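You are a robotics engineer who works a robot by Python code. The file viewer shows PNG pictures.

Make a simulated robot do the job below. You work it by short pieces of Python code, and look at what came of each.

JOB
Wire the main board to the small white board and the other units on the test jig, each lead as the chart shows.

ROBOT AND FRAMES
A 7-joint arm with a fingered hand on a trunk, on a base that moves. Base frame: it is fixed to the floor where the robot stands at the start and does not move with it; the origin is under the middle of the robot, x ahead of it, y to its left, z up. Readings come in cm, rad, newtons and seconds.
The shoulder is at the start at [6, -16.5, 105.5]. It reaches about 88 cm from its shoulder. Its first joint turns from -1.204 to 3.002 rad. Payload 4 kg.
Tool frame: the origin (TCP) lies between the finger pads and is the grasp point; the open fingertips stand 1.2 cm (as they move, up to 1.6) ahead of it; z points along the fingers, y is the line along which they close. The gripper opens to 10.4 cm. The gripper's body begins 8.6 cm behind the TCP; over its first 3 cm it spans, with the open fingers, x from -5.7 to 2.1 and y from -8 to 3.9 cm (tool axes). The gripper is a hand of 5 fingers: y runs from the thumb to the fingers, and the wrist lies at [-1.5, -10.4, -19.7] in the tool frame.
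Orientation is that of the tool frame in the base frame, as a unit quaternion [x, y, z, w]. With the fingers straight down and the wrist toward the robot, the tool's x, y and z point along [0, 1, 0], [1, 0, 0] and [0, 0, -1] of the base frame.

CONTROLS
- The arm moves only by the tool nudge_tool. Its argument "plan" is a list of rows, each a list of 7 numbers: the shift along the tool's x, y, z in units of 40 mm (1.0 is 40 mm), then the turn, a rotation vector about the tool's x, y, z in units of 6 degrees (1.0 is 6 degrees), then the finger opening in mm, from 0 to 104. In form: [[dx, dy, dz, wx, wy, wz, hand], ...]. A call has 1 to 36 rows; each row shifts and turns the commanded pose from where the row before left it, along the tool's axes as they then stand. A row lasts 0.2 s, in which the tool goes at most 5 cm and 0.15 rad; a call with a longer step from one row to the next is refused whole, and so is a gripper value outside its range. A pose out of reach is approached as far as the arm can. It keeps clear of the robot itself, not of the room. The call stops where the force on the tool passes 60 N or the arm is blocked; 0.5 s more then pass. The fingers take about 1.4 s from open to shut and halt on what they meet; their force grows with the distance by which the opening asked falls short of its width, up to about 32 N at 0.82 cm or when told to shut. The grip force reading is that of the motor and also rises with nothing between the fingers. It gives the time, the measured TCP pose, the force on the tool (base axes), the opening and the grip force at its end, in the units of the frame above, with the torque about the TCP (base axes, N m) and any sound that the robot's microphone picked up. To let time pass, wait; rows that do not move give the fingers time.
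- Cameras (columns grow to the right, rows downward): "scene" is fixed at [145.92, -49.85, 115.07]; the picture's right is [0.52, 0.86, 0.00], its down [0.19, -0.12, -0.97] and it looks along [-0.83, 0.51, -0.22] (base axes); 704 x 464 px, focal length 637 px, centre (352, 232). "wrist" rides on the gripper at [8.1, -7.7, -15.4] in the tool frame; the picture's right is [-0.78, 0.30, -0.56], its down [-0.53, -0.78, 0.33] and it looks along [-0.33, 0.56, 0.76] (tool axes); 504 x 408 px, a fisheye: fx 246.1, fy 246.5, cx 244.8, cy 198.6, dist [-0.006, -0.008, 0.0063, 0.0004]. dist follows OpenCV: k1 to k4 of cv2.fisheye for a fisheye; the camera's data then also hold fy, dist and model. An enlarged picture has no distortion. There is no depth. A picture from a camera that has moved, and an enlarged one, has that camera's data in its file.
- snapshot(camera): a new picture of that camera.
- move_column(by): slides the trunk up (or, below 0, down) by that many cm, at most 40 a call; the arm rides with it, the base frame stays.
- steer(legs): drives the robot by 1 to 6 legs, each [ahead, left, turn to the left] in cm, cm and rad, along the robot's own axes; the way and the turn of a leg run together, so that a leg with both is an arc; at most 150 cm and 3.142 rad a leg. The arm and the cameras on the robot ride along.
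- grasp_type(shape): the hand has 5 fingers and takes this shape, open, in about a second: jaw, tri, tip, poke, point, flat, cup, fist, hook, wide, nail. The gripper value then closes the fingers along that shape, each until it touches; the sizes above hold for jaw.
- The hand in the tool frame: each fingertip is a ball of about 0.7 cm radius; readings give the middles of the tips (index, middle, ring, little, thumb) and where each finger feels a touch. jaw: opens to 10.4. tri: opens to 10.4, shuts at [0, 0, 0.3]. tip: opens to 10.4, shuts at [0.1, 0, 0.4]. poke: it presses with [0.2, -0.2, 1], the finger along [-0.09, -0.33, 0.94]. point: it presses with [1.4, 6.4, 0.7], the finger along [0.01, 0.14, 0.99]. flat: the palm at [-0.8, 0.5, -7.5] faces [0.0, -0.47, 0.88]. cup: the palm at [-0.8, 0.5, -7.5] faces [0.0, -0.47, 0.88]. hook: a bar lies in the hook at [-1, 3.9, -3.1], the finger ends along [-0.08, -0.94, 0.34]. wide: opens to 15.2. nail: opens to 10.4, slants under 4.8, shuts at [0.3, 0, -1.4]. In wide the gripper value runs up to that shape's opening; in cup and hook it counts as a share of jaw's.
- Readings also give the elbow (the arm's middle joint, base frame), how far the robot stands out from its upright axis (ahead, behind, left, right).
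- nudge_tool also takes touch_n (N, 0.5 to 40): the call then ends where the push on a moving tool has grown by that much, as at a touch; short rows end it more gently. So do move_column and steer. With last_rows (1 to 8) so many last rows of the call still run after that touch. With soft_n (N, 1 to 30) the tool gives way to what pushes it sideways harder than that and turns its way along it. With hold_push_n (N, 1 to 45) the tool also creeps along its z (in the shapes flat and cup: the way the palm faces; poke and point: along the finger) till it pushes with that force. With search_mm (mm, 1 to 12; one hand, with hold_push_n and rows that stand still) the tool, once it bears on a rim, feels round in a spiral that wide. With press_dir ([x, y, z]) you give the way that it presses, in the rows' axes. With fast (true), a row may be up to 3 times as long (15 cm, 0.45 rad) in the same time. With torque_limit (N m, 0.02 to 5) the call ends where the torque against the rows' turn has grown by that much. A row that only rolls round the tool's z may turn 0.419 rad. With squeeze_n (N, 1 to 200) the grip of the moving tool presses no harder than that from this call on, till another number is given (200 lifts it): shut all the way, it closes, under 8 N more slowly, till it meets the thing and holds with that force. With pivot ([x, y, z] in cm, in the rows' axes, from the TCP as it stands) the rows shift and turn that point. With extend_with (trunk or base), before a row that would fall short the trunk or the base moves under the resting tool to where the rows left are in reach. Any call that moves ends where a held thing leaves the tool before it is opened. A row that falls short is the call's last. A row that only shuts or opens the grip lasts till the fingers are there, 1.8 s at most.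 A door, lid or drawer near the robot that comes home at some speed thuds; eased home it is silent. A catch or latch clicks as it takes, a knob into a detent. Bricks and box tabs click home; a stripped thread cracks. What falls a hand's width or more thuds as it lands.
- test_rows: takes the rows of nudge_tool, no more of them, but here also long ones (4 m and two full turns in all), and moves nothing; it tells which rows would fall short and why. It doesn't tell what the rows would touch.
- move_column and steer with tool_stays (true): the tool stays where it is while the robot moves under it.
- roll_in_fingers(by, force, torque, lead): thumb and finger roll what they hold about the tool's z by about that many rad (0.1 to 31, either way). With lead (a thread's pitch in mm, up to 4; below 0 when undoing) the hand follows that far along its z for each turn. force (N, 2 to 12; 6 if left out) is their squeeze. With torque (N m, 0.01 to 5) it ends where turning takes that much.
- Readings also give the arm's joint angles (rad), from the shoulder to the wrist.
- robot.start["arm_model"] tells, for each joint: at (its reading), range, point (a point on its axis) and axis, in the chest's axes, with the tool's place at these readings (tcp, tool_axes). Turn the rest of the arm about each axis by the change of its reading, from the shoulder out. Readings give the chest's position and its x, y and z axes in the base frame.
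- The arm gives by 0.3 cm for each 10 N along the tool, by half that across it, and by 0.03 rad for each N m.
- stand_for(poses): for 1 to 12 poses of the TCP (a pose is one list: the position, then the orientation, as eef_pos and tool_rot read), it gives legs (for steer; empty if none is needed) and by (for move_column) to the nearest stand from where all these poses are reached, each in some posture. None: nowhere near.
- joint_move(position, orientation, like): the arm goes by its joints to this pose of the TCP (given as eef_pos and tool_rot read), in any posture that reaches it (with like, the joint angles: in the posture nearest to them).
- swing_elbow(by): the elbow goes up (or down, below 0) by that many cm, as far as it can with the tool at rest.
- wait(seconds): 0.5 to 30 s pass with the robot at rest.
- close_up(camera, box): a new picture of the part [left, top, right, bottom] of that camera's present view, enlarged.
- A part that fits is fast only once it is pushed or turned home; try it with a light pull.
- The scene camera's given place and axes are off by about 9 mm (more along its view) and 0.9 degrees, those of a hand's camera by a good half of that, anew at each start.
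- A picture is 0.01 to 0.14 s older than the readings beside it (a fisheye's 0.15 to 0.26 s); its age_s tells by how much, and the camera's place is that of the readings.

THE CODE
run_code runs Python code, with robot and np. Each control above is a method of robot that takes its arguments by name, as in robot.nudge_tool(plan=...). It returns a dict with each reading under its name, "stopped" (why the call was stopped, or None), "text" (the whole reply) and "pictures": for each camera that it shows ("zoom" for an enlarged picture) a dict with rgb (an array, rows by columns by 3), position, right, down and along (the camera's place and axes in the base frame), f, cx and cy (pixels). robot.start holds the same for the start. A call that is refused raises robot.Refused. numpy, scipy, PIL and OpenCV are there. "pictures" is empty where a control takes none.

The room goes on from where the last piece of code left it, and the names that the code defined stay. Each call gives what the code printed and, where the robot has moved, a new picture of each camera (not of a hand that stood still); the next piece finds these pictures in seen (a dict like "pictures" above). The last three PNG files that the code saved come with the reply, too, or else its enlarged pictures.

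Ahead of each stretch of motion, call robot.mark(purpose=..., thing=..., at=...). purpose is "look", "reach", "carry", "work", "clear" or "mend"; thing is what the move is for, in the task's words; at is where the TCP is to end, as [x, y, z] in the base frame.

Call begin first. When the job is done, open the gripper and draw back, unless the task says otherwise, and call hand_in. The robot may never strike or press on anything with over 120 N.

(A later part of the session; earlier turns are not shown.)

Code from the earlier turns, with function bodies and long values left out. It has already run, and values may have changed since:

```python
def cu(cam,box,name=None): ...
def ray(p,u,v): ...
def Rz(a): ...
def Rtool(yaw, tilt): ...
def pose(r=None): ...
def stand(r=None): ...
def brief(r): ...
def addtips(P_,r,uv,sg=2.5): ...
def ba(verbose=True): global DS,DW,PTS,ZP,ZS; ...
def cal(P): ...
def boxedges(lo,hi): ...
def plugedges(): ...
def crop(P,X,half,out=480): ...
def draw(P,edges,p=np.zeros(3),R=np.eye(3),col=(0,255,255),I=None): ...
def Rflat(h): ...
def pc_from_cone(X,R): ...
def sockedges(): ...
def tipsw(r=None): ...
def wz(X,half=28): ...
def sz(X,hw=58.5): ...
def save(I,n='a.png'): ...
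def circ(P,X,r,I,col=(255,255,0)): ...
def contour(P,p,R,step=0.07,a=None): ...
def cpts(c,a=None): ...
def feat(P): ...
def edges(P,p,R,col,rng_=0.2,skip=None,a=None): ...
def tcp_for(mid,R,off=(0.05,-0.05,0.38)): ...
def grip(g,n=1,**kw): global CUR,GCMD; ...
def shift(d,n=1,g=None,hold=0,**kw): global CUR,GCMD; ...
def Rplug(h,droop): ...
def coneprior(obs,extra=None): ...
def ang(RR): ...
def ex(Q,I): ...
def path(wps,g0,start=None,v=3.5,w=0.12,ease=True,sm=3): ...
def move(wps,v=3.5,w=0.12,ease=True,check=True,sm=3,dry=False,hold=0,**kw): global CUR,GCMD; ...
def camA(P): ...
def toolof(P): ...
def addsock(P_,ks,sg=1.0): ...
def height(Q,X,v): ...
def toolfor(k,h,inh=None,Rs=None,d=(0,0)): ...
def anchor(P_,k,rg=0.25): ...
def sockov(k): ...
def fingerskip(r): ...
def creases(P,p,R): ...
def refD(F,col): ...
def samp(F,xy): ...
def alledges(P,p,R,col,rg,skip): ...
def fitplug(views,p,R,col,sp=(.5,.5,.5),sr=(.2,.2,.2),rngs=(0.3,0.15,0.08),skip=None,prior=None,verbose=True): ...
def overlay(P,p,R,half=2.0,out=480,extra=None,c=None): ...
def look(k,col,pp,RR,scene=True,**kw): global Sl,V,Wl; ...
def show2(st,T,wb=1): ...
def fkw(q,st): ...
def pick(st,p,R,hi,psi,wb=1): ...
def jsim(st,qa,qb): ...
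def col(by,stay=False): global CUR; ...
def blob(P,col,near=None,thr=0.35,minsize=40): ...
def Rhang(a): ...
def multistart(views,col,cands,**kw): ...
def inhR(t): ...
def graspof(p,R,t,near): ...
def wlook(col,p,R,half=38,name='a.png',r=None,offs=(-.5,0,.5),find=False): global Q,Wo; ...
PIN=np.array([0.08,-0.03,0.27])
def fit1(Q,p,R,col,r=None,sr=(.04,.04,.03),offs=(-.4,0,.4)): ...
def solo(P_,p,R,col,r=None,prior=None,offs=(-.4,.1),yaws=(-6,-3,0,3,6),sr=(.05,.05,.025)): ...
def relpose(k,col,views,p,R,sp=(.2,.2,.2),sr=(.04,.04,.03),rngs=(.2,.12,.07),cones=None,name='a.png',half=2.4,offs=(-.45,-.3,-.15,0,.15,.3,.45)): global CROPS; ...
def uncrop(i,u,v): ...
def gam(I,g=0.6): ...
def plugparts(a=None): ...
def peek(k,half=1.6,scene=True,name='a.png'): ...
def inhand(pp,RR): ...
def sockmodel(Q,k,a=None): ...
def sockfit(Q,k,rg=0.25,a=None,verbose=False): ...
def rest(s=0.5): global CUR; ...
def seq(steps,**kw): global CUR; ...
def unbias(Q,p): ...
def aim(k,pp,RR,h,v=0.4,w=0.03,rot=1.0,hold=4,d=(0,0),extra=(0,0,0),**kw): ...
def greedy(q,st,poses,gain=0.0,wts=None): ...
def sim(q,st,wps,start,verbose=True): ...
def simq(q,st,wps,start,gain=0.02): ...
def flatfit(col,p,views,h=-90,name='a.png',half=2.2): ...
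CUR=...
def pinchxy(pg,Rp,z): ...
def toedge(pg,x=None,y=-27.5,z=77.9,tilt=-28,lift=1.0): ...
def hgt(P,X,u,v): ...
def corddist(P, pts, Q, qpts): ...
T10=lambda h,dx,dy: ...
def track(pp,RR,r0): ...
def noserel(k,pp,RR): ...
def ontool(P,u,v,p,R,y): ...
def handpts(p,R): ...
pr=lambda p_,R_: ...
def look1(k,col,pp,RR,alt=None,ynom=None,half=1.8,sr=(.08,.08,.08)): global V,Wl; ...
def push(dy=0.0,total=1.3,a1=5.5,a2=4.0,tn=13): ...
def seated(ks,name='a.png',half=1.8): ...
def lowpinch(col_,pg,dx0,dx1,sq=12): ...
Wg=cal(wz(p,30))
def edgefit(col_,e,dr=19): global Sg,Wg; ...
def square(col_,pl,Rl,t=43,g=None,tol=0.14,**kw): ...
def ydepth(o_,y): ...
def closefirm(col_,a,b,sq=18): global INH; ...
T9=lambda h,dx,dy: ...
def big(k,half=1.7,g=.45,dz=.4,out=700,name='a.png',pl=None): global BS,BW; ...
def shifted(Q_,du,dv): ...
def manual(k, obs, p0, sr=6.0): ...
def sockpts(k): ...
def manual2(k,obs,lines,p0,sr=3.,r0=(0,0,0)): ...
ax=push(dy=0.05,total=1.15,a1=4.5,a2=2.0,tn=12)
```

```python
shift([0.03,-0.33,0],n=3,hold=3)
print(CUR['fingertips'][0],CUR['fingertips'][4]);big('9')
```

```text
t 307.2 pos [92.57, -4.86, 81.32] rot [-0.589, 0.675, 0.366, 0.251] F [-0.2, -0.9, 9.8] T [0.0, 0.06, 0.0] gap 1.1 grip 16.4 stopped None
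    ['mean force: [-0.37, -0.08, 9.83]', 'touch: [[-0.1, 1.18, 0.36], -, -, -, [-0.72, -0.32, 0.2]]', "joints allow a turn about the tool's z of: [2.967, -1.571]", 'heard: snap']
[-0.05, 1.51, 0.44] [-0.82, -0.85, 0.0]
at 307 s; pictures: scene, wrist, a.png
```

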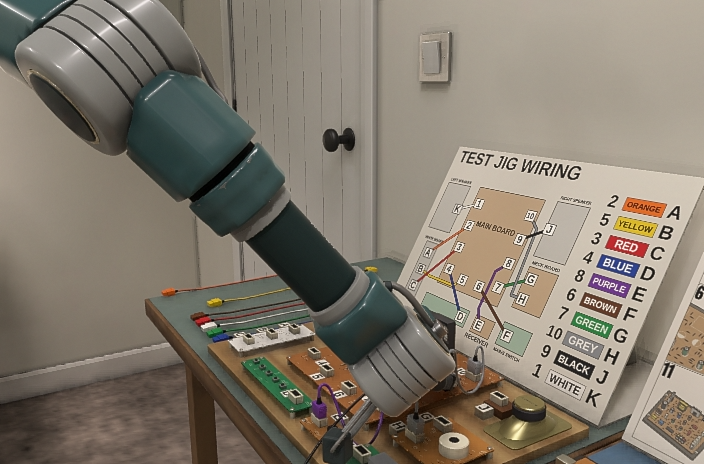

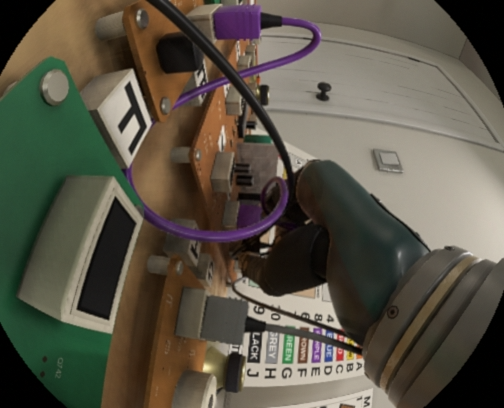

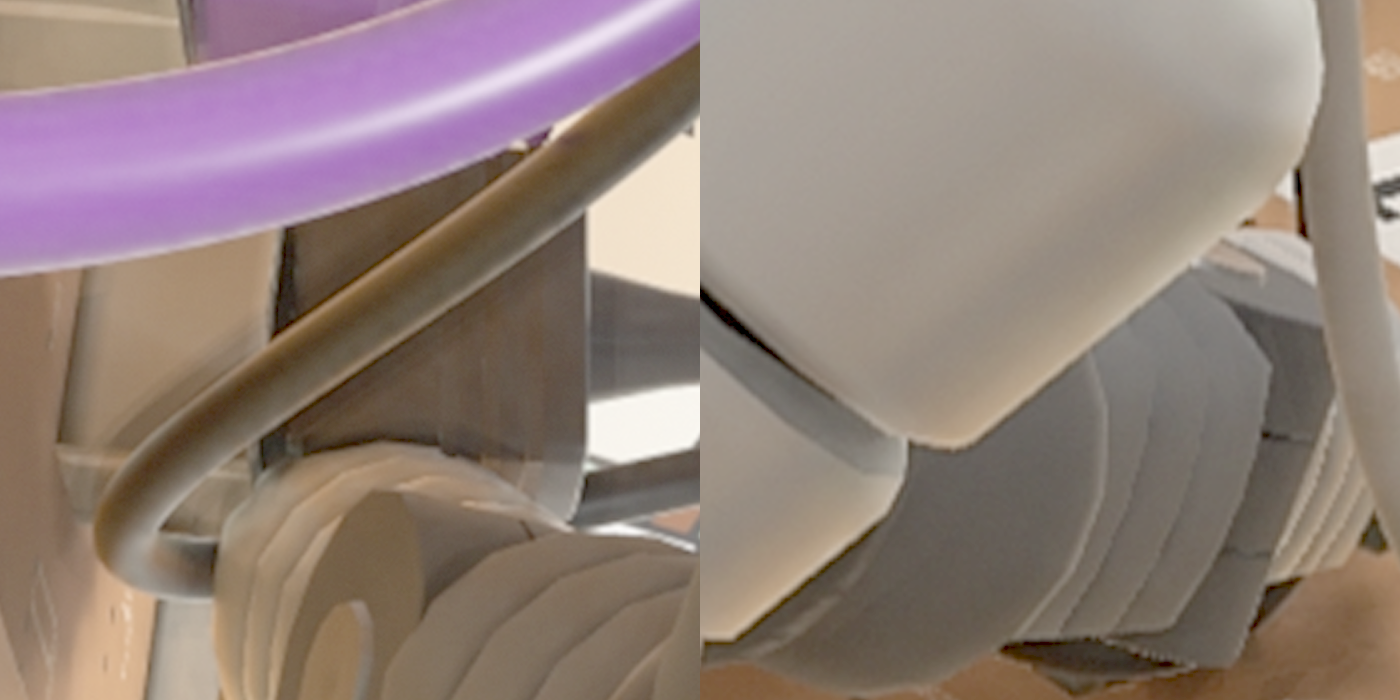

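```python
shift([0.25,0,-0.1],n=2,hold=3,touch_n=6)
if CUR['stopped']:rest()
print(CUR['fingertips'][0],CUR['fingertips'][4]);big('9')
```

```text
t 308.4 pos [92.64, -4.74, 81.29] rot [-0.59, 0.674, 0.367, 0.251] F [-2.1, -1.1, 9.2] T [0.02, 0.08, 0.04] gap 1.1 grip 16.2 stopped None
    ['mean force: [-2.47, -1.04, 9.72]', 'touch: [[-0.01, 1.22, 0.46], -, -, -, [-0.64, -0.26, 0.2]]', "joints allow a turn about the tool's z of: [2.967, -1.571]"]
[0.02, 1.65, 0.39] [-0.82, -0.64, 0.07]
at 308 s; pictures: scene, wrist, a.png
```

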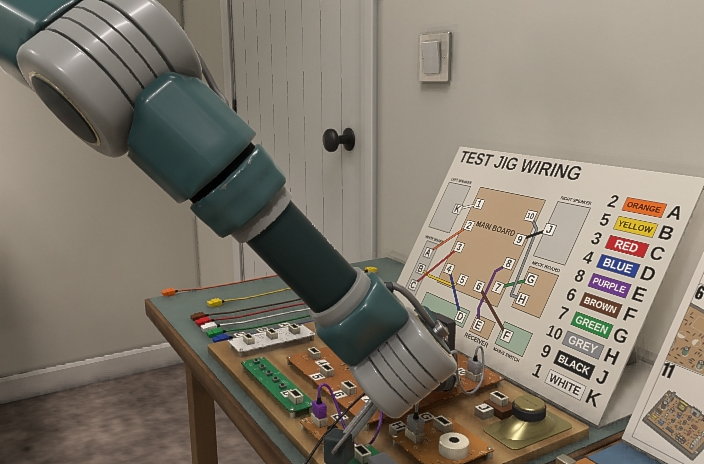

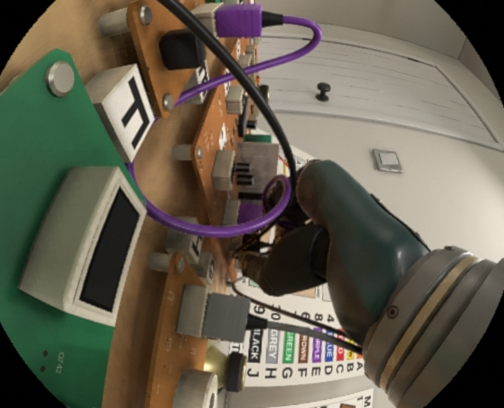

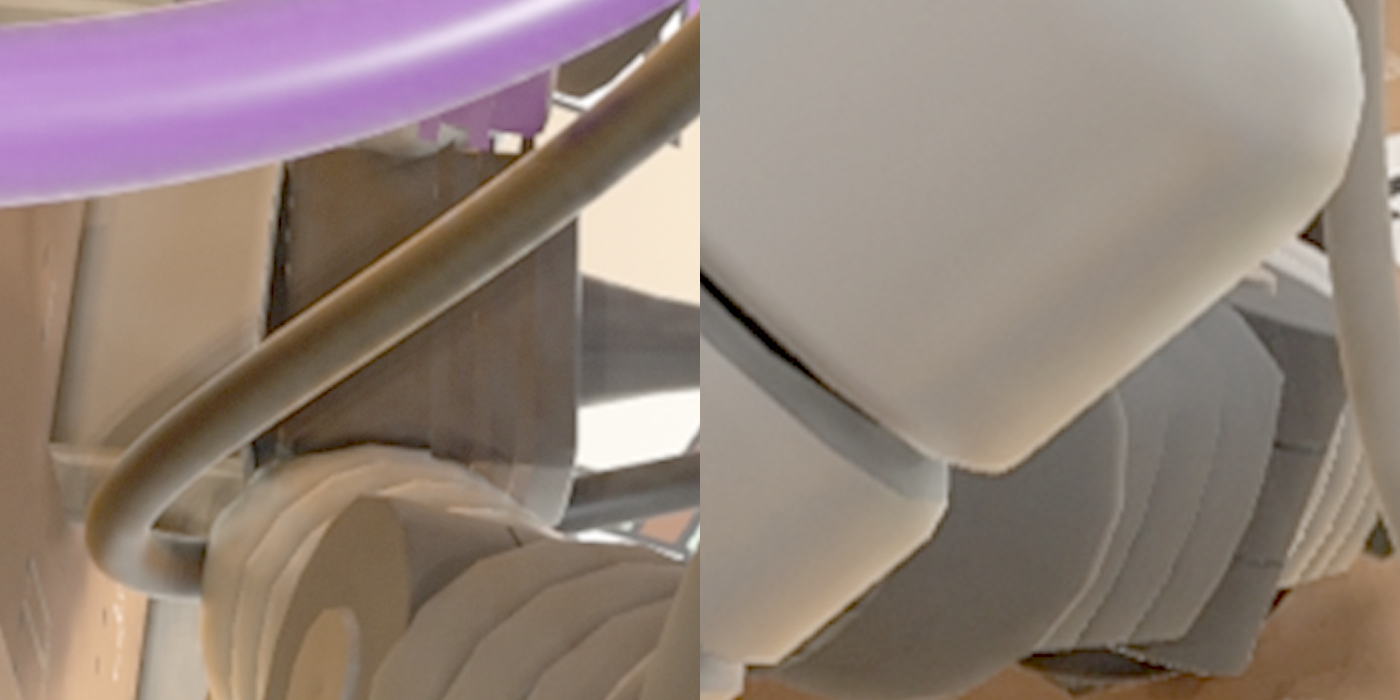

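```python
seq([([-0.25,0,0.75],-ax*3,3)],piv=np.array([0,0.15,-0.4]));grip(23)
Pg,Rg_=toolfor('9',-0.69+0.2,inh=(np.array([0.08,-0.1,0.3]),inhR(42)));print(Pg)
move([(Pg,Rg_,23)],v=0.5,w=0.06,ease=False,check=False,hold=4,touch_n=3)
if CUR['stopped']:rest()
print(CUR['fingertips'][0],CUR['fingertips'][4]);big('9',half=2,dz=.6)
```

```text
t 309.3 pos [92.53, -4.8, 81.39] rot [-0.603, 0.666, 0.353, 0.262] F [0.4, 0.8, 1.9] T [-0.01, 0.02, -0.01] gap 1.1 grip 16.0 stopped None
    ['touch: [[-0.01, 1.15, 0.35], -, -, -, [-0.48, -0.37, 0.2]]', "joints allow a turn about the tool's z of: [2.967, -2.793]"]
t 310.5 pos [92.44, -4.86, 81.39] rot [-0.605, 0.663, 0.353, 0.264] F [0.1, 0.6, 0.7] T [0.04, 0.0, 0.02] gap 2.54 grip 0.1 stopped None
    ['mean force: [0.04, 0.54, 1.26]', "joints allow a turn about the tool's z of: [2.967, -2.793]"]
[92.2  -4.63 82.2 ]
t 312.3 pos [92.34, -4.63, 82.15] rot [0.661, -0.659, -0.253, -0.254] F [1.0, 0.3, -0.6] T [0.0, 0.03, -0.02] gap 2.46 grip 0.0 stopped None
    ['mean force: [-0.01, 0.21, 0.33]', "joints allow a turn about the tool's z of: [2.793, -3.142]"]
[0.17, 1.88, 0.41] [0.09, -2.05, 0.36]
at 312 s; pictures: scene, wrist, a.png
```

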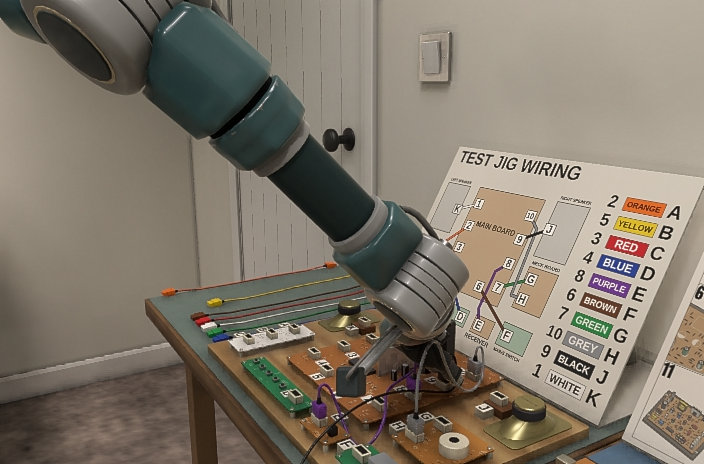

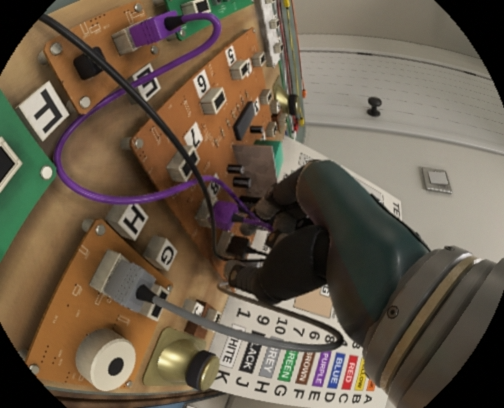

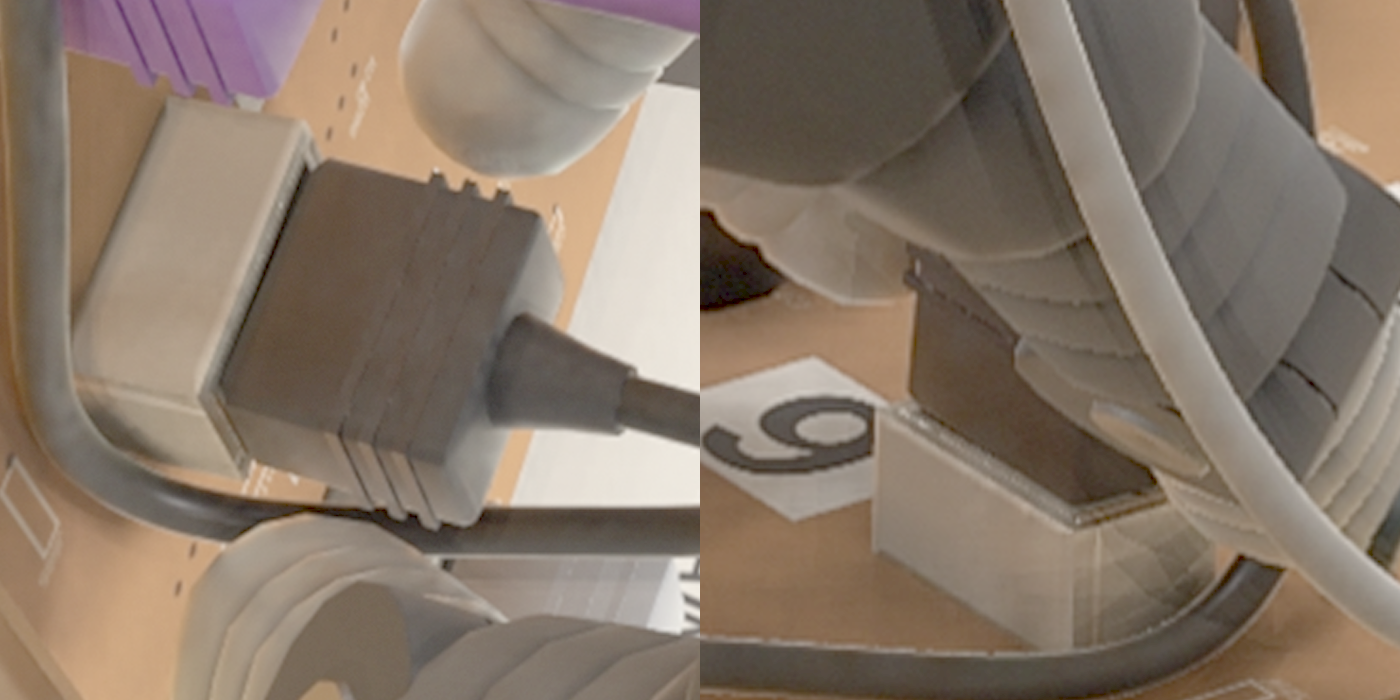

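```python
big('10',half=3,dz=1.2,g=.6);seated(['9','10'],'b.png')
```

```text
at 312 s; pictures: a.png, b.png
```

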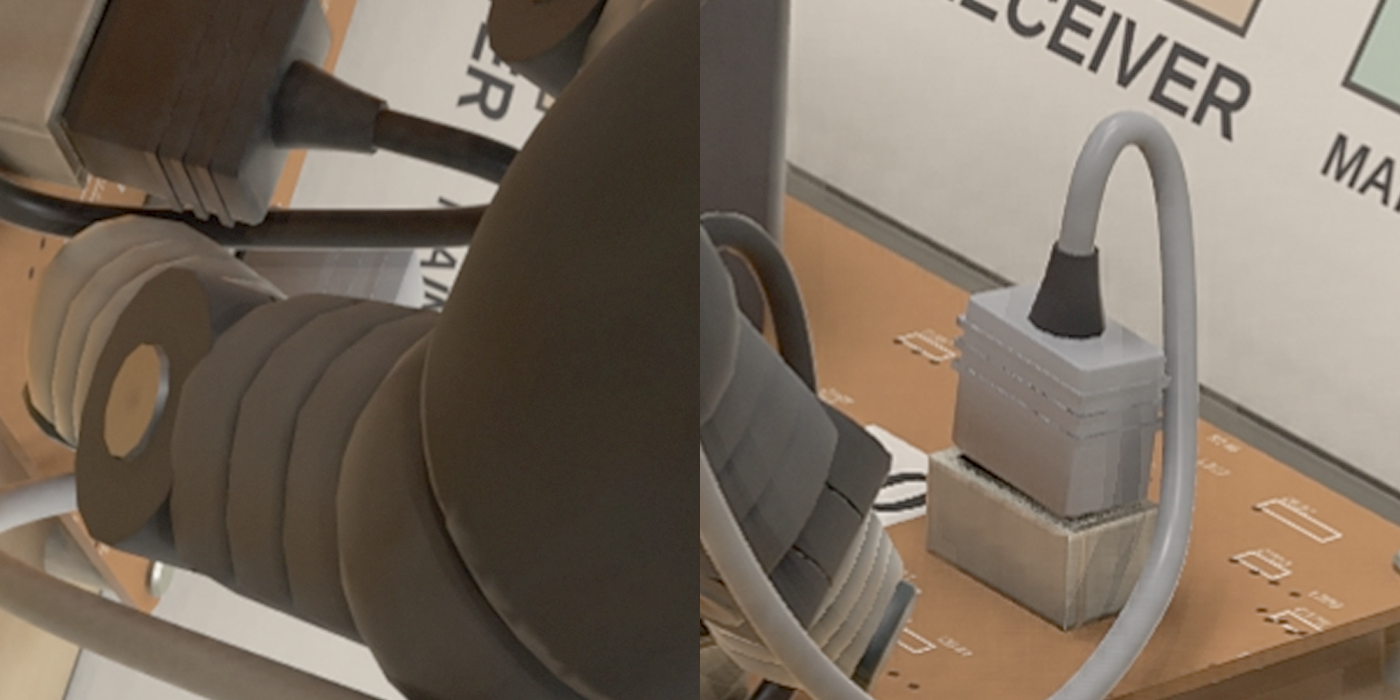

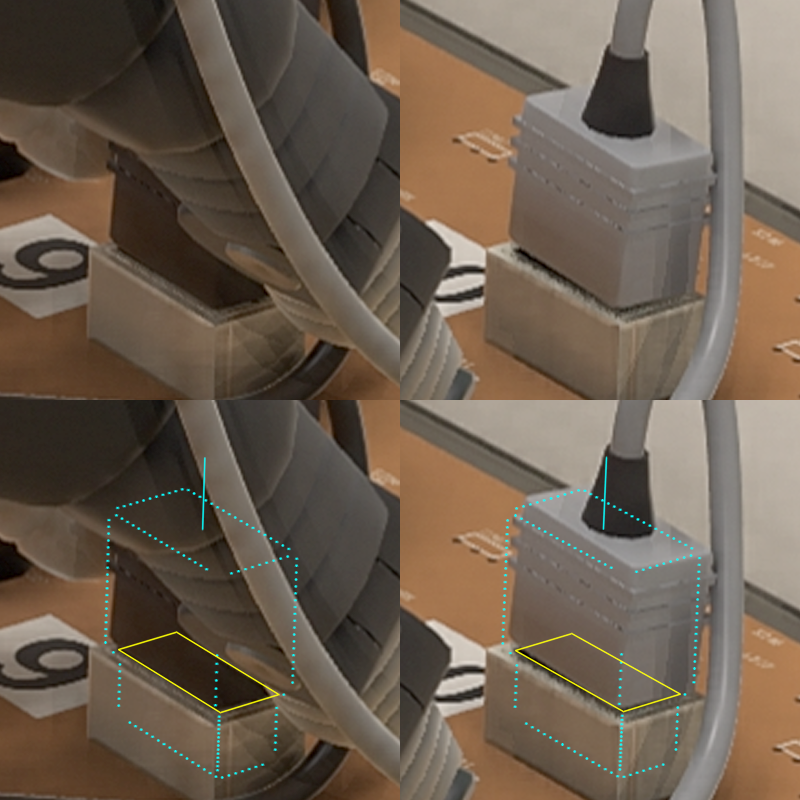

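```python
robot.mark(purpose='mend',thing='grey plug in socket 10, raised by the test pull',at=[92.2,-0.05,82.1])
Pg,Rg_=toolfor('10',-0.69+0.15,inh=(np.array([0.08,-0.1,0.3]),inhR(42)),d=(0.04,0.04));print(Pg)
move([([92.25,-4.2,84.3],Rg_,23),([92.25,-2.5,84.2],Rg_,23),([92.2,-1.8,82.6],Rg_,23),(Pg,Rg_,23)],v=1.0,sm=2,check=False,hold=4,touch_n=3)
if CUR['stopped']:rest()
big('10',half=2.6,dz=.8,g=.6);print(tipsw())
```

```text
[92.22 -0.06 82.15]
t 316.1 pos [92.16, -0.08, 82.29] rot [0.662, -0.659, -0.252, -0.253] F [0.0, -0.4, 0.2] T [0.0, -0.01, 0.02] gap 2.46 grip 0.0 stopped None
    ['mean force: [0.24, -0.13, -0.11]', "joints allow a turn about the tool's z of: [2.793, -3.142]"]
(array([90.28,  0.06, 81.87]), array([94.21,  0.1 , 81.97]))
at 316 s; pictures: scene, wrist, a.png
```

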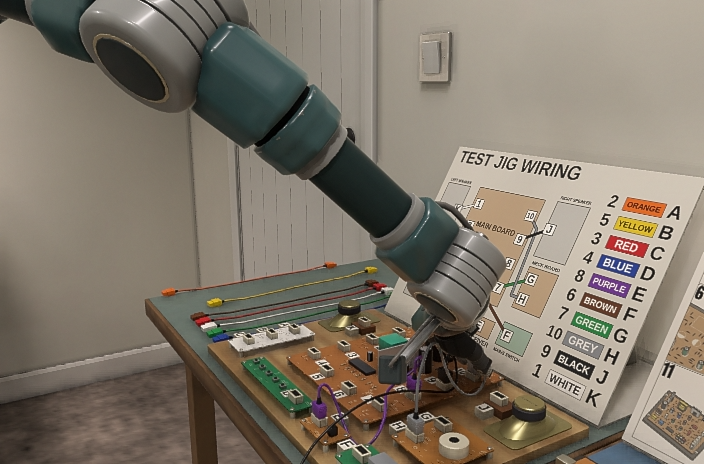

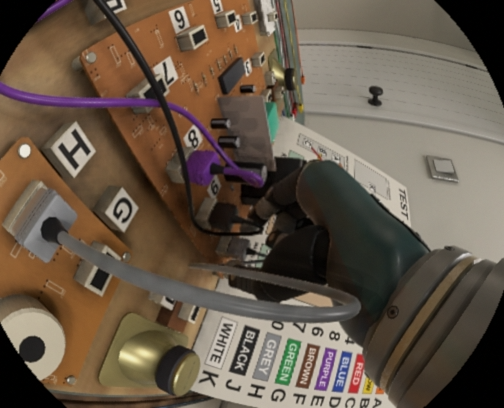

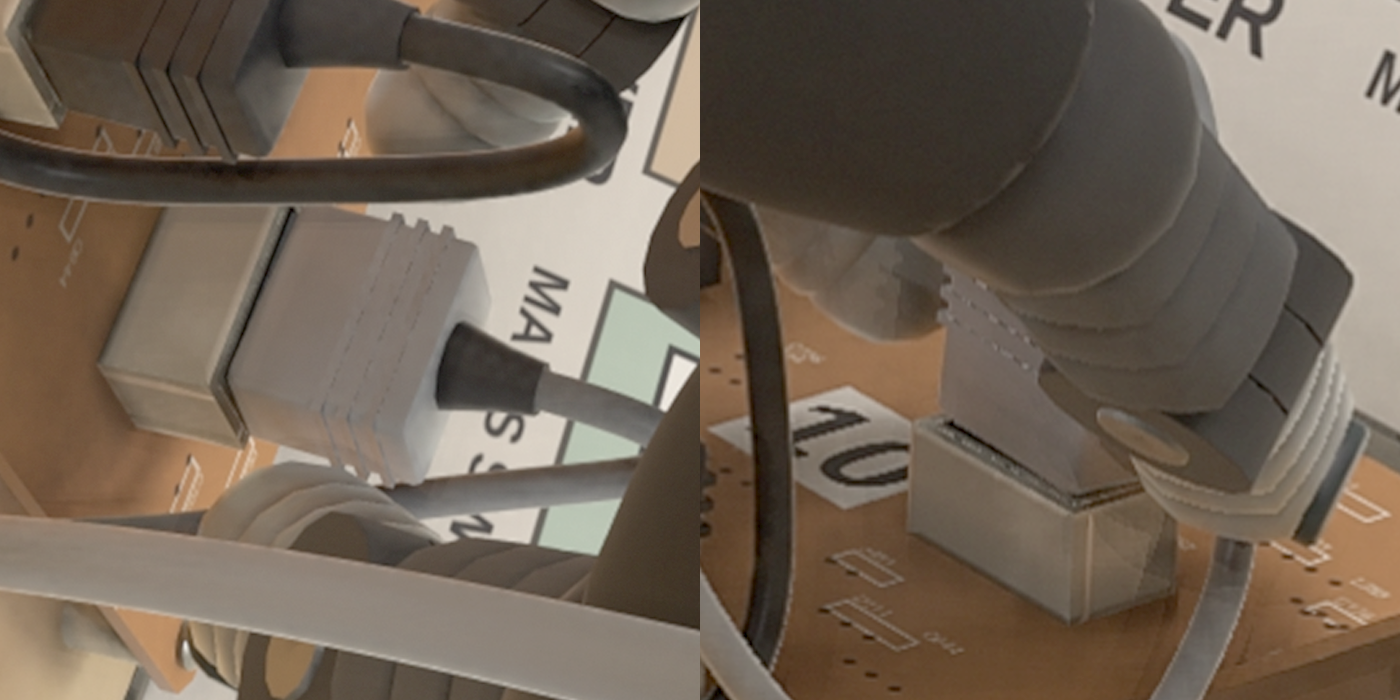

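```python
grip(0,n=2,squeeze_n=15);p,R=pose();ax=R[:,2]*0.9-R[:,0]*0.25;ax/=np.linalg.norm(ax)
seq([([0.03,-0.15,-0.8],ax*4,5),([0,0,0],None,3)],piv=np.array([0,0.15,-0.4]),touch_n=12)
if CUR['stopped']:rest()
print(CUR['fingertips'][0],CUR['fingertips'][4]);big('10',half=2.0,dz=.6,g=.6)
```

```text
t 317.8 pos [92.17, -0.1, 82.28] rot [0.663, -0.659, -0.252, -0.252] F [-0.6, -1.2, -0.3] T [0.01, 0.01, 0.01] gap 1.07 grip 14.5 stopped None
    ['mean force: [-0.47, -0.06, 0.34]', 'touch: [[0.07, 0.68, 0.42], -, -, -, [-0.14, -0.78, 0.29]]', "joints allow a turn about the tool's z of: [2.793, -3.142]"]
t 319.6 pos [92.12, -0.15, 81.91] rot [-0.639, 0.68, 0.269, 0.238] F [-1.3, -1.7, 8.5] T [0.01, 0.04, -0.01] gap 1.08 grip 15.1 stopped None
    ['mean force: [-0.42, -1.77, 8.72]', 'touch: [[0.0, 0.79, 0.38], -, -, -, [-0.23, -0.72, 0.26]]', "joints allow a turn about the tool's z of: [2.618, -3.316]"]
[0.11, 1.23, 0.39] [-0.35, -1.27, 0.16]
at 320 s; pictures: scene, wrist, a.png
```

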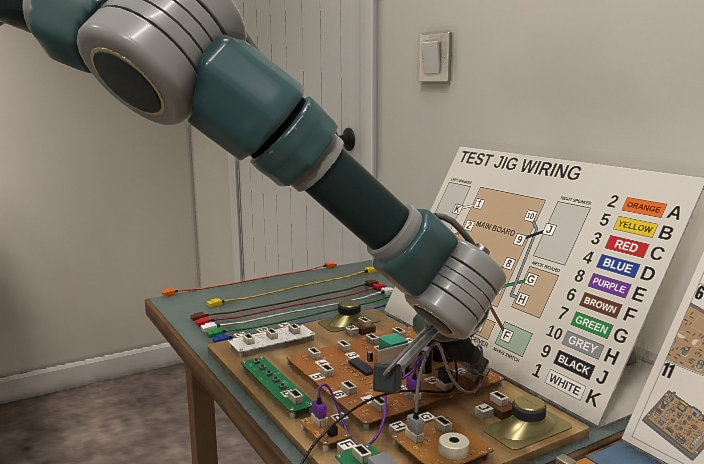

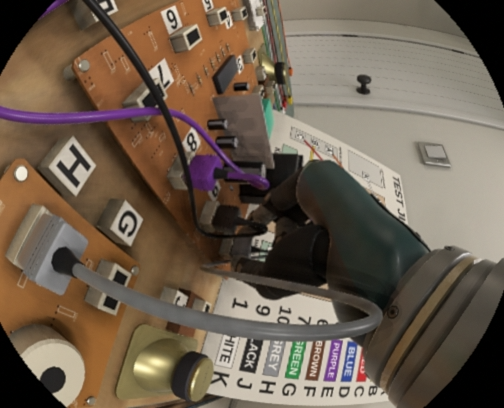

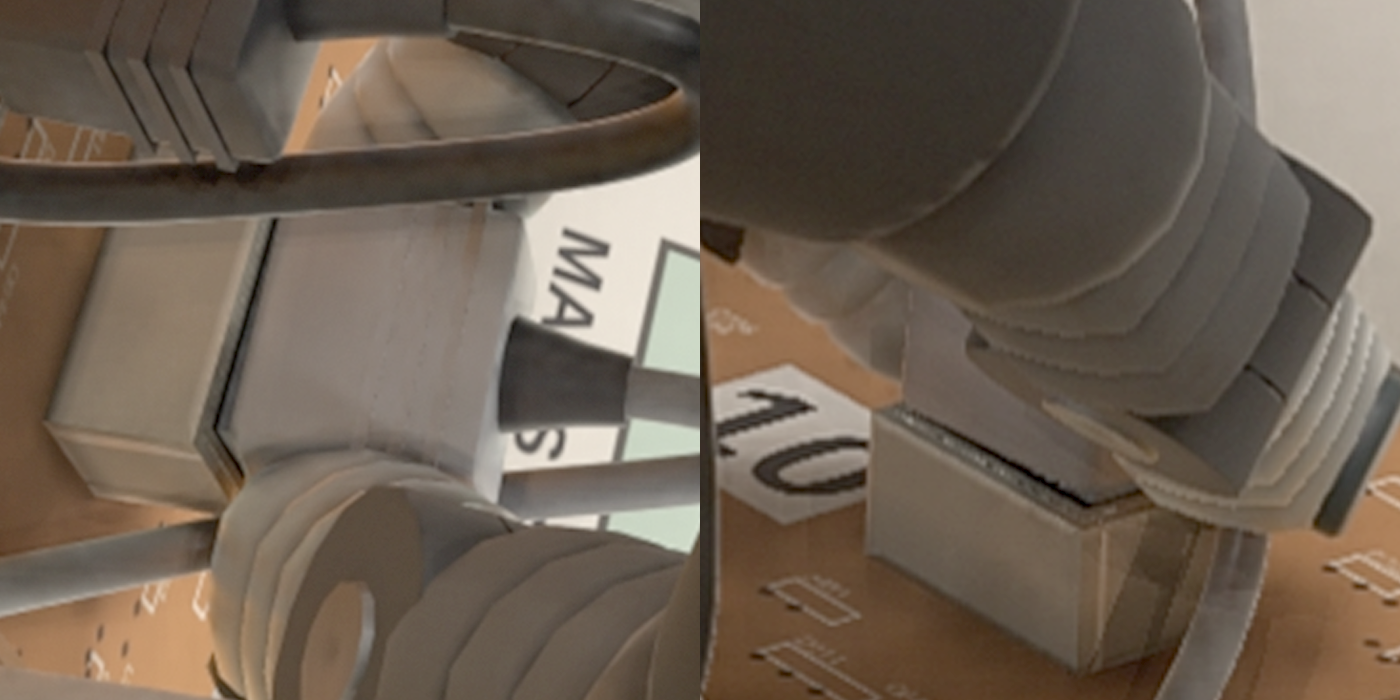

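```python
seq([([0.0,-0.3,-0.25],ax*3,4),([0,0,0],None,3)],piv=np.array([0,0.15,-0.4]),touch_n=7)
if CUR['stopped']:rest()
print(CUR['fingertips'][0],CUR['fingertips'][4]);big('10',half=2.0,dz=.6,g=.6)
```

```text
t 321.1 pos [92.16, -0.32, 81.82] rot [-0.623, 0.693, 0.281, 0.229] F [1.2, 0.4, 10.8] T [0.04, 0.04, 0.01] gap 1.07 grip 14.2 stopped None
    ['mean force: [1.15, 0.8, 10.97]', 'touch: [[0.04, 0.74, 0.41], -, -, -, [-0.32, -0.78, 0.19]]', "joints allow a turn about the tool's z of: [2.618, -3.316]"]
[0.12, 1.09, 0.44] [-0.43, -1.29, 0.22]
at 321 s; pictures: scene, wrist, a.png
```

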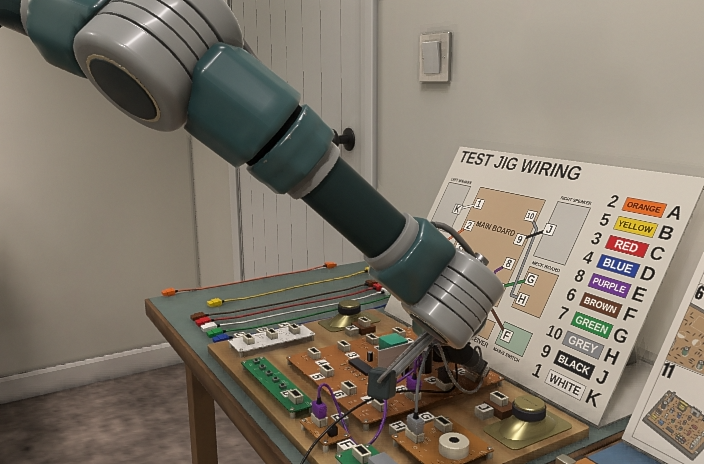

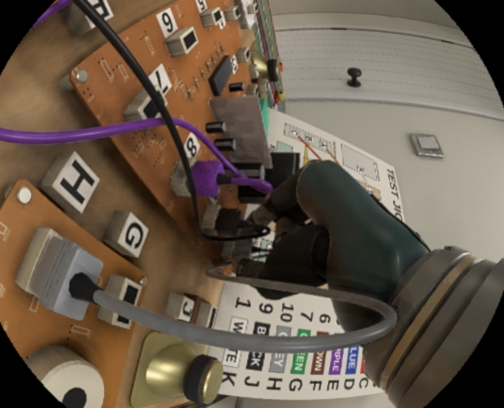

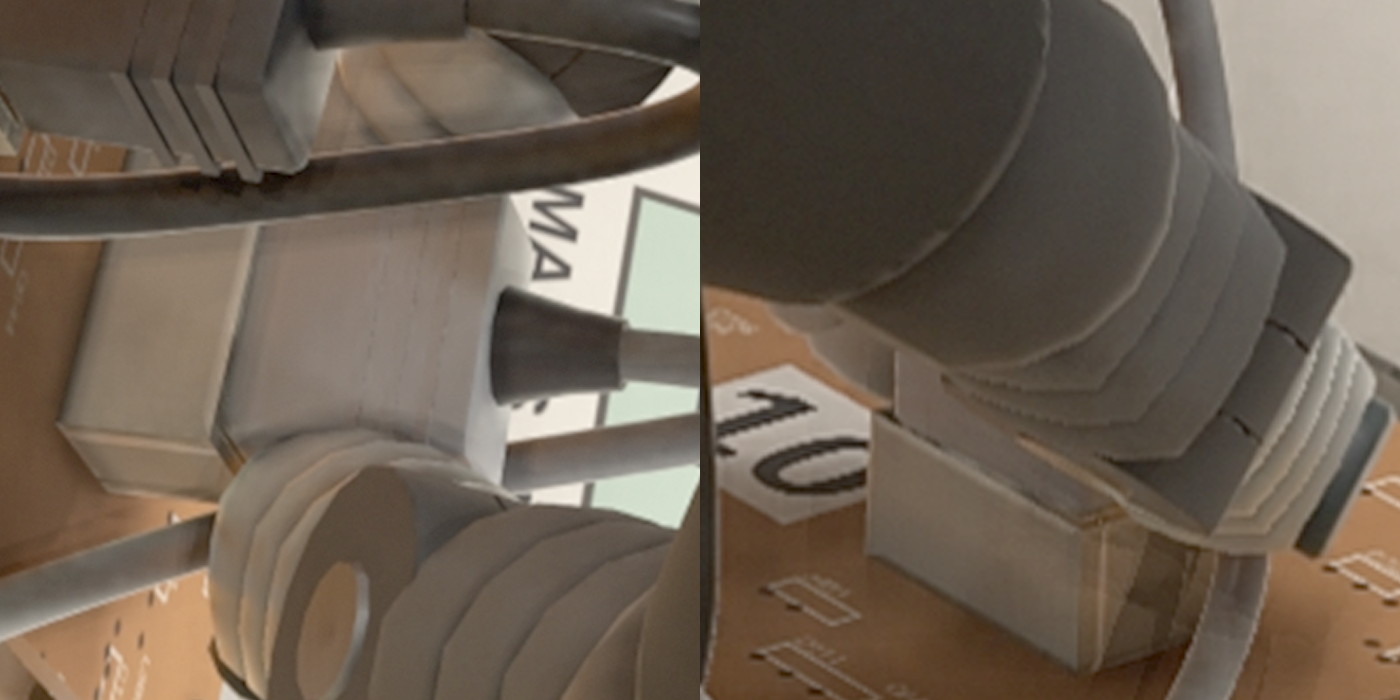

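```python
seq([([0.0,0.03,0.75],-ax*3,3)],piv=np.array([0,0.15,-0.4]));robot.mark(purpose='clear',thing='grey plug in socket 10',at=[93,-8,92]);grip(23)
p,R=pose();robot.mark(purpose='reach',thing='black lead, second plug',at=[95,-28,78])
move([(p-R[:,2]*1.5+[0,0,2],R,23),([92.5,-5,89.5],Rtool(180,42),23),([93.5,-14,93.5],Rtool(180,36),23),([95,-27,88],Rtool(180,22),26),([95,-28.5,83],Rtool(180,20),26)],v=2.6,hold=4)
Z=cu('scene',[280,310,514,464],'b.png');seated(['9','10','8','H'],'c.png');Z=cu('wrist',[130,180,270,320],'a.png')
```

```text
t 322.1 pos [92.13, -0.33, 82.1] rot [-0.64, 0.68, 0.266, 0.24] F [1.5, 3.8, -0.2] T [0.07, -0.01, 0.0] gap 1.08 grip 14.7 stopped None
    ['touch: [[-0.03, 0.73, 0.42], -, -, -, [-0.2, -0.93, 0.19]]', "joints allow a turn about the tool's z of: [2.618, -3.142]"]
t 323.2 pos [92.11, -0.52, 81.99] rot [-0.641, 0.679, 0.267, 0.239] F [0.0, 0.3, 0.5] T [-0.03, -0.02, 0.04] gap 2.22 grip 0.2 stopped None
    ['mean force: [0.5, 1.57, 0.2]', "joints allow a turn about the tool's z of: [2.618, -3.142]"]
t 327.5 pos [95.19, -28.66, 83.02] rot [-0.694, 0.699, 0.122, 0.121] F [0.2, -1.0, 0.0] T [0.01, 0.01, 0.01] gap 2.37 grip 0.1 stopped None
    ['mean force: [-0.32, 0.01, -0.37]', "joints allow a turn about the tool's z of: [2.618, -2.967]"]
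at 328 s; pictures: scene, wrist, b.png, c.png, a.png
```

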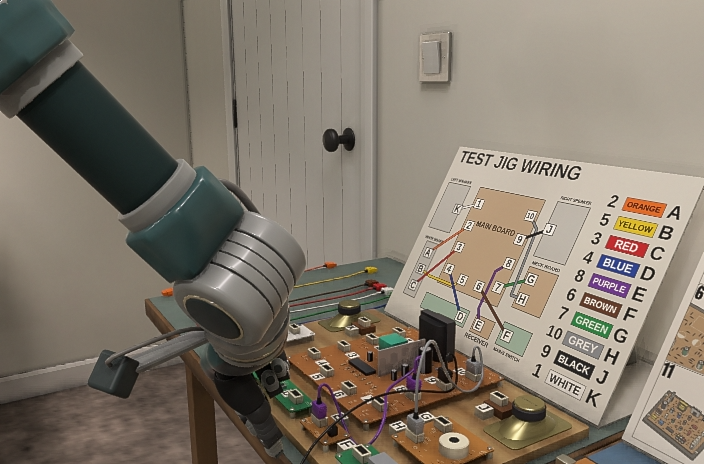

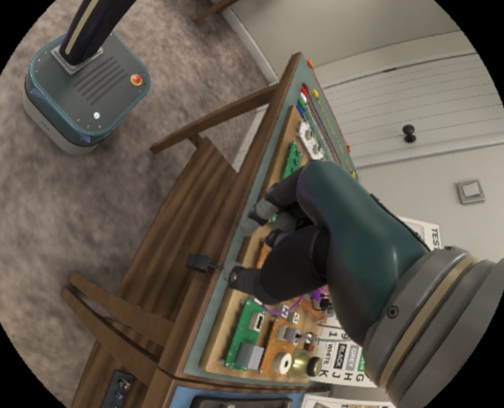

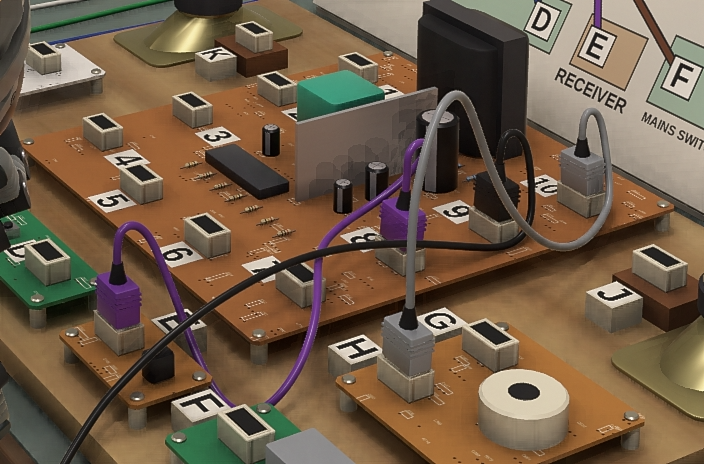

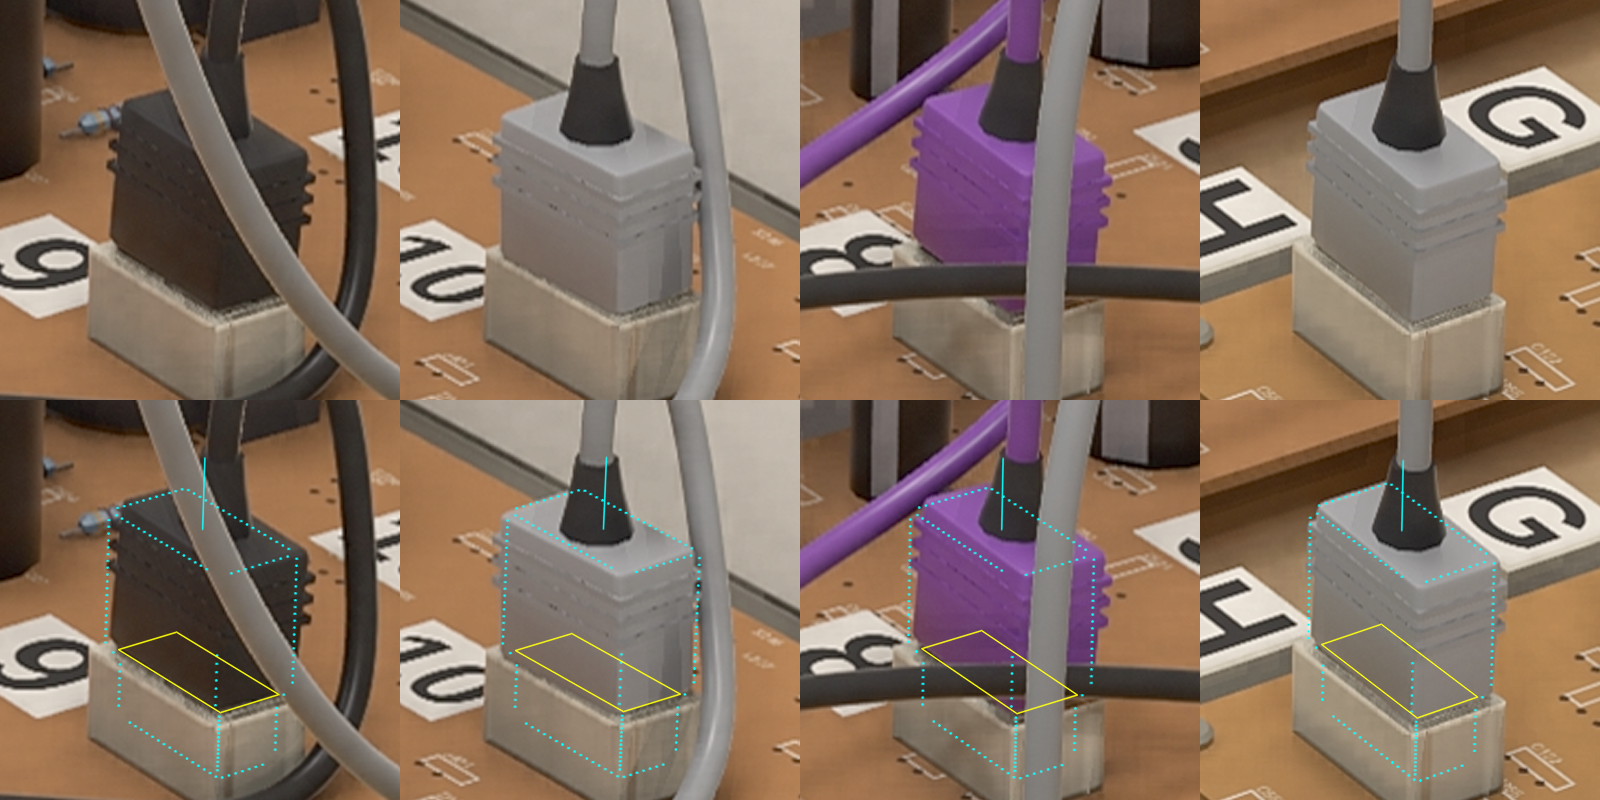

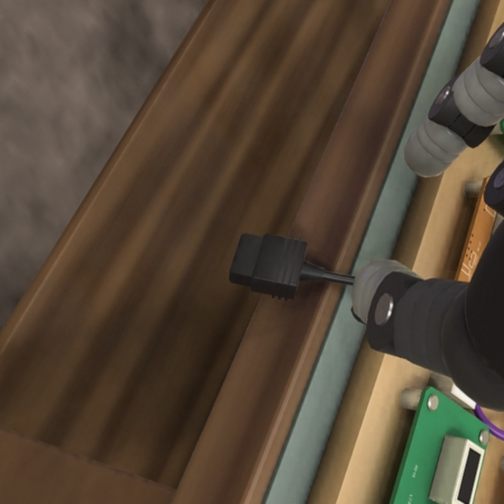

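```python
def hangfit(col_,uv,P_,dist,drs=(45,65,85),rolls=range(-75,90,15),heads=(0,),half=26,name='a.png',skip=True):
    global Wg
    o,d=ray(cal(P_),*uv);g0=o+d*dist;Wg=cal(wz(g0,half))
    cands=[(g0,Rplug(-90+h,dr)@Rz(np.radians(ro))) for dr in drs for ro in rolls for h in heads]
    a,b=multistart([Wg],col_,cands,sp=(1.5,1.5,1.5),sr=(.25,.25,.25),rngs=(.4,.25,.15,.08),skip=fingerskip(CUR) if skip else None)
    d=a-Wg['position'];d/=np.linalg.norm(d)
    a,b=multistart([Wg],col_,[(a+d*s_,b) for s_ in(-.6,0,.6)],sp=(1.5,1.5,1.5),sr=(.1,.1,.1),rngs=(.15,.1,.06),skip=fingerskip(CUR) if skip else None)
    print(a,ang(b),'nose dir',b[:,2]);Q_=crop(Wg,a,2.6,600);save(np.hstack([gam(overlay(Wg,a,b,2.6,600),.6),gam(Q_['rgb'],.5)]),name);return a,b
o,d=ray(cal(Z),280,265);dist=(-27.3-o[1])/d[1];print(o+d*dist,dist)
pl,Rl=hangfit('black',(280,265),Z,dist,drs=(40,60),rolls=(-45,-25,-5,15,35))
```

```text
[ 96.18 -27.3   77.38] 24.164908987104905
best inliers 102
best inliers 103
[ 95.96 -26.78  76.67] droop 45.2 head -1.9 roll 13.8 nose dir [ 0.15 -0.69 -0.71]
at 328 s; pictures: a.png
```

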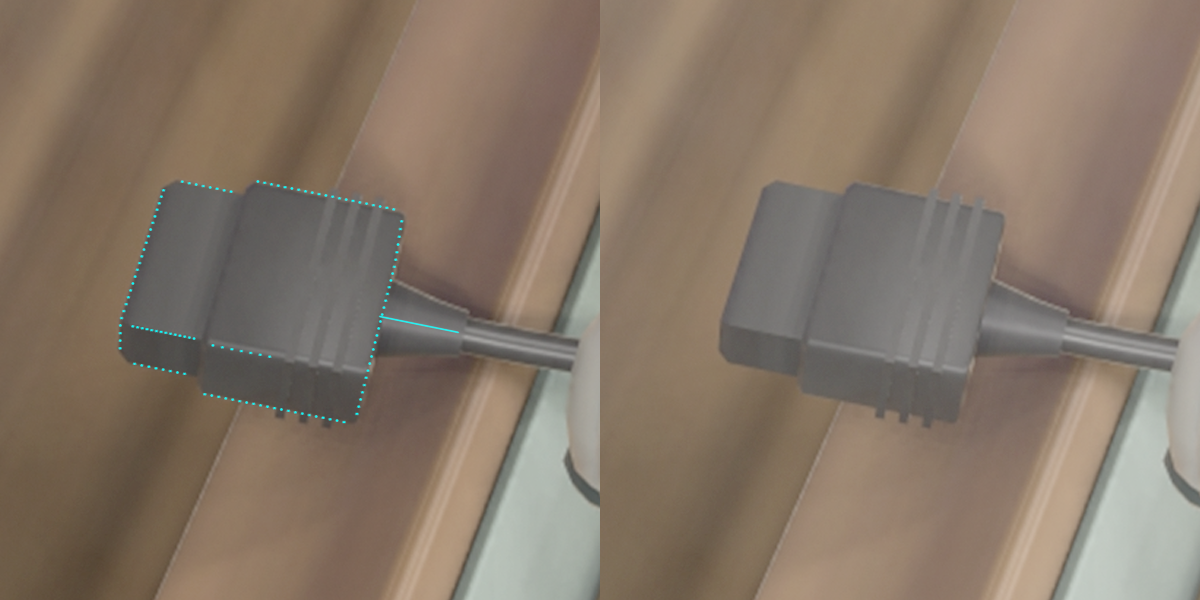

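```python
for t,m in ((48,6),(52,6)):
    gp,gR,_=graspof(pl,Rl@Rz(np.radians(-m)),t,pose()[1]);print(t,gp,gR[:,1],gR[:,2]);handpts(gp,gR)
    Pt,Rt=toolfor('J',-0.9,inh=(PIN,gR.T@Rl));Rt2=Rt@Rz(np.radians(7));print('at J',Pt);handpts(Pt,Rt2);show2(stand(),{'J':(Pt,Rt),'J2':(Pt,Rt2)});show2(stand()[:3]+(115,),{'J':(Pt,Rt),'J2':(Pt,Rt2)})
Sj=cal(cu('scene',[460,370,600,464],'a.png'));Wj=cal(cu('wrist',[215,290,335,408],'b.png'))
```

```text
48 [ 95.89 -26.72  76.93] [-0.98 -0.04 -0.17] [ 0.16  0.08 -0.98]
  ringlow   [ 94.3 -23.7  79.7]
  ringlow2  [ 92.4 -23.5  79.6]
  litlow    [ 94.1 -22.2  80.5]
  litlow2   [ 92.3 -21.9  80.5]
  litback   [ 92.3 -21.4  81.6]
  litmcp    [ 91.3 -21.8  84.7]
  midlow    [ 92.6 -25.6  79.5]
  idxpip    [ 91.6 -27.4  79.2]
  thumbbase [ 99.8 -29.2  84.5]
  cam       [101.4 -35.6  92.8]
  wrist     [102.8 -26.3  98.2]
  thumbip   [ 98.2 -27.6  79. ]
  thumbmcp  [ 99.5 -28.2  81.7]
at J [98.32 -1.65 81.78]
  ringlow   [97.7 -1.5 86.1]
  ringlow2  [95.9 -1.4 86.6]
  litlow    [97.8 -0.9 87.8]
  litlow2   [96.2 -0.9 88.4]
  litback   [96.5 -1.4 89.5]
  litmcp    [96.2 -3.8 91.6]
  midlow    [95.8 -2.9 85.1]
  idxpip    [94.7 -4.2 83.9]
  thumbbase [103.7  -8.2  84.4]
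  cam       [106.8 -18.3  85.4]
  wrist     [110.3 -15.   95.1]
  thumbip   [101.   -3.5  82. ]
  thumbmcp  [102.9  -5.5  83.2]
stand [ 50.7 -59.   90.3 128. ]
     J out
    J2 out
stand [ 50.7 -59.   90.3 115. ]
     J | 223456678888620.... | ...................
    J2 | 234456778888630.... | ...................
52 [ 95.89 -26.74  76.94] [-0.98 -0.04 -0.17] [ 0.16  0.15 -0.98]
  ringlow   [ 94.2 -23.9  79.9]
  ringlow2  [ 92.4 -23.7  79.8]
  litlow    [ 94.  -22.4  80.8]
  litlow2   [ 92.3 -22.2  80.8]
  litback   [ 92.3 -21.8  82. ]
  litmcp    [ 91.3 -22.4  85. ]
  midlow    [ 92.5 -25.8  79.6]
  idxpip    [ 91.6 -27.7  79.2]
  thumbbase [ 99.8 -29.7  84.3]
  cam       [101.6 -36.6  92.1]
  wrist     [102.9 -27.7  98.1]
  thumbip   [ 98.2 -27.8  78.9]
  thumbmcp  [ 99.5 -28.5  81.6]
at J [98.32 -1.67 81.76]
  ringlow   [97.7 -1.8 86.1]
  ringlow2  [96.  -1.8 86.6]
  litlow    [97.9 -1.3 87.8]
  litlow2   [96.2 -1.4 88.4]
  litback   [96.6 -1.9 89.5]
  litmcp    [96.3 -4.5 91.4]
  midlow    [95.9 -3.2 85.1]
  idxpip    [94.7 -4.3 83.8]
  thumbbase [103.7  -8.4  83.9]
  cam       [106.8 -18.5  84.2]
  wrist     [110.4 -15.9  94.1]
  thumbip   [101.   -3.5  81.9]
  thumbmcp  [102.9  -5.6  82.9]
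stand [ 50.7 -59.   90.3 128. ]
     J out
    J2 out
stand [ 50.7 -59.   90.3 115. ]
     J | 233456778888630.... | ...................
    J2 | 234556788888630.... | ...................
at 328 s; pictures: a.png, b.png
```

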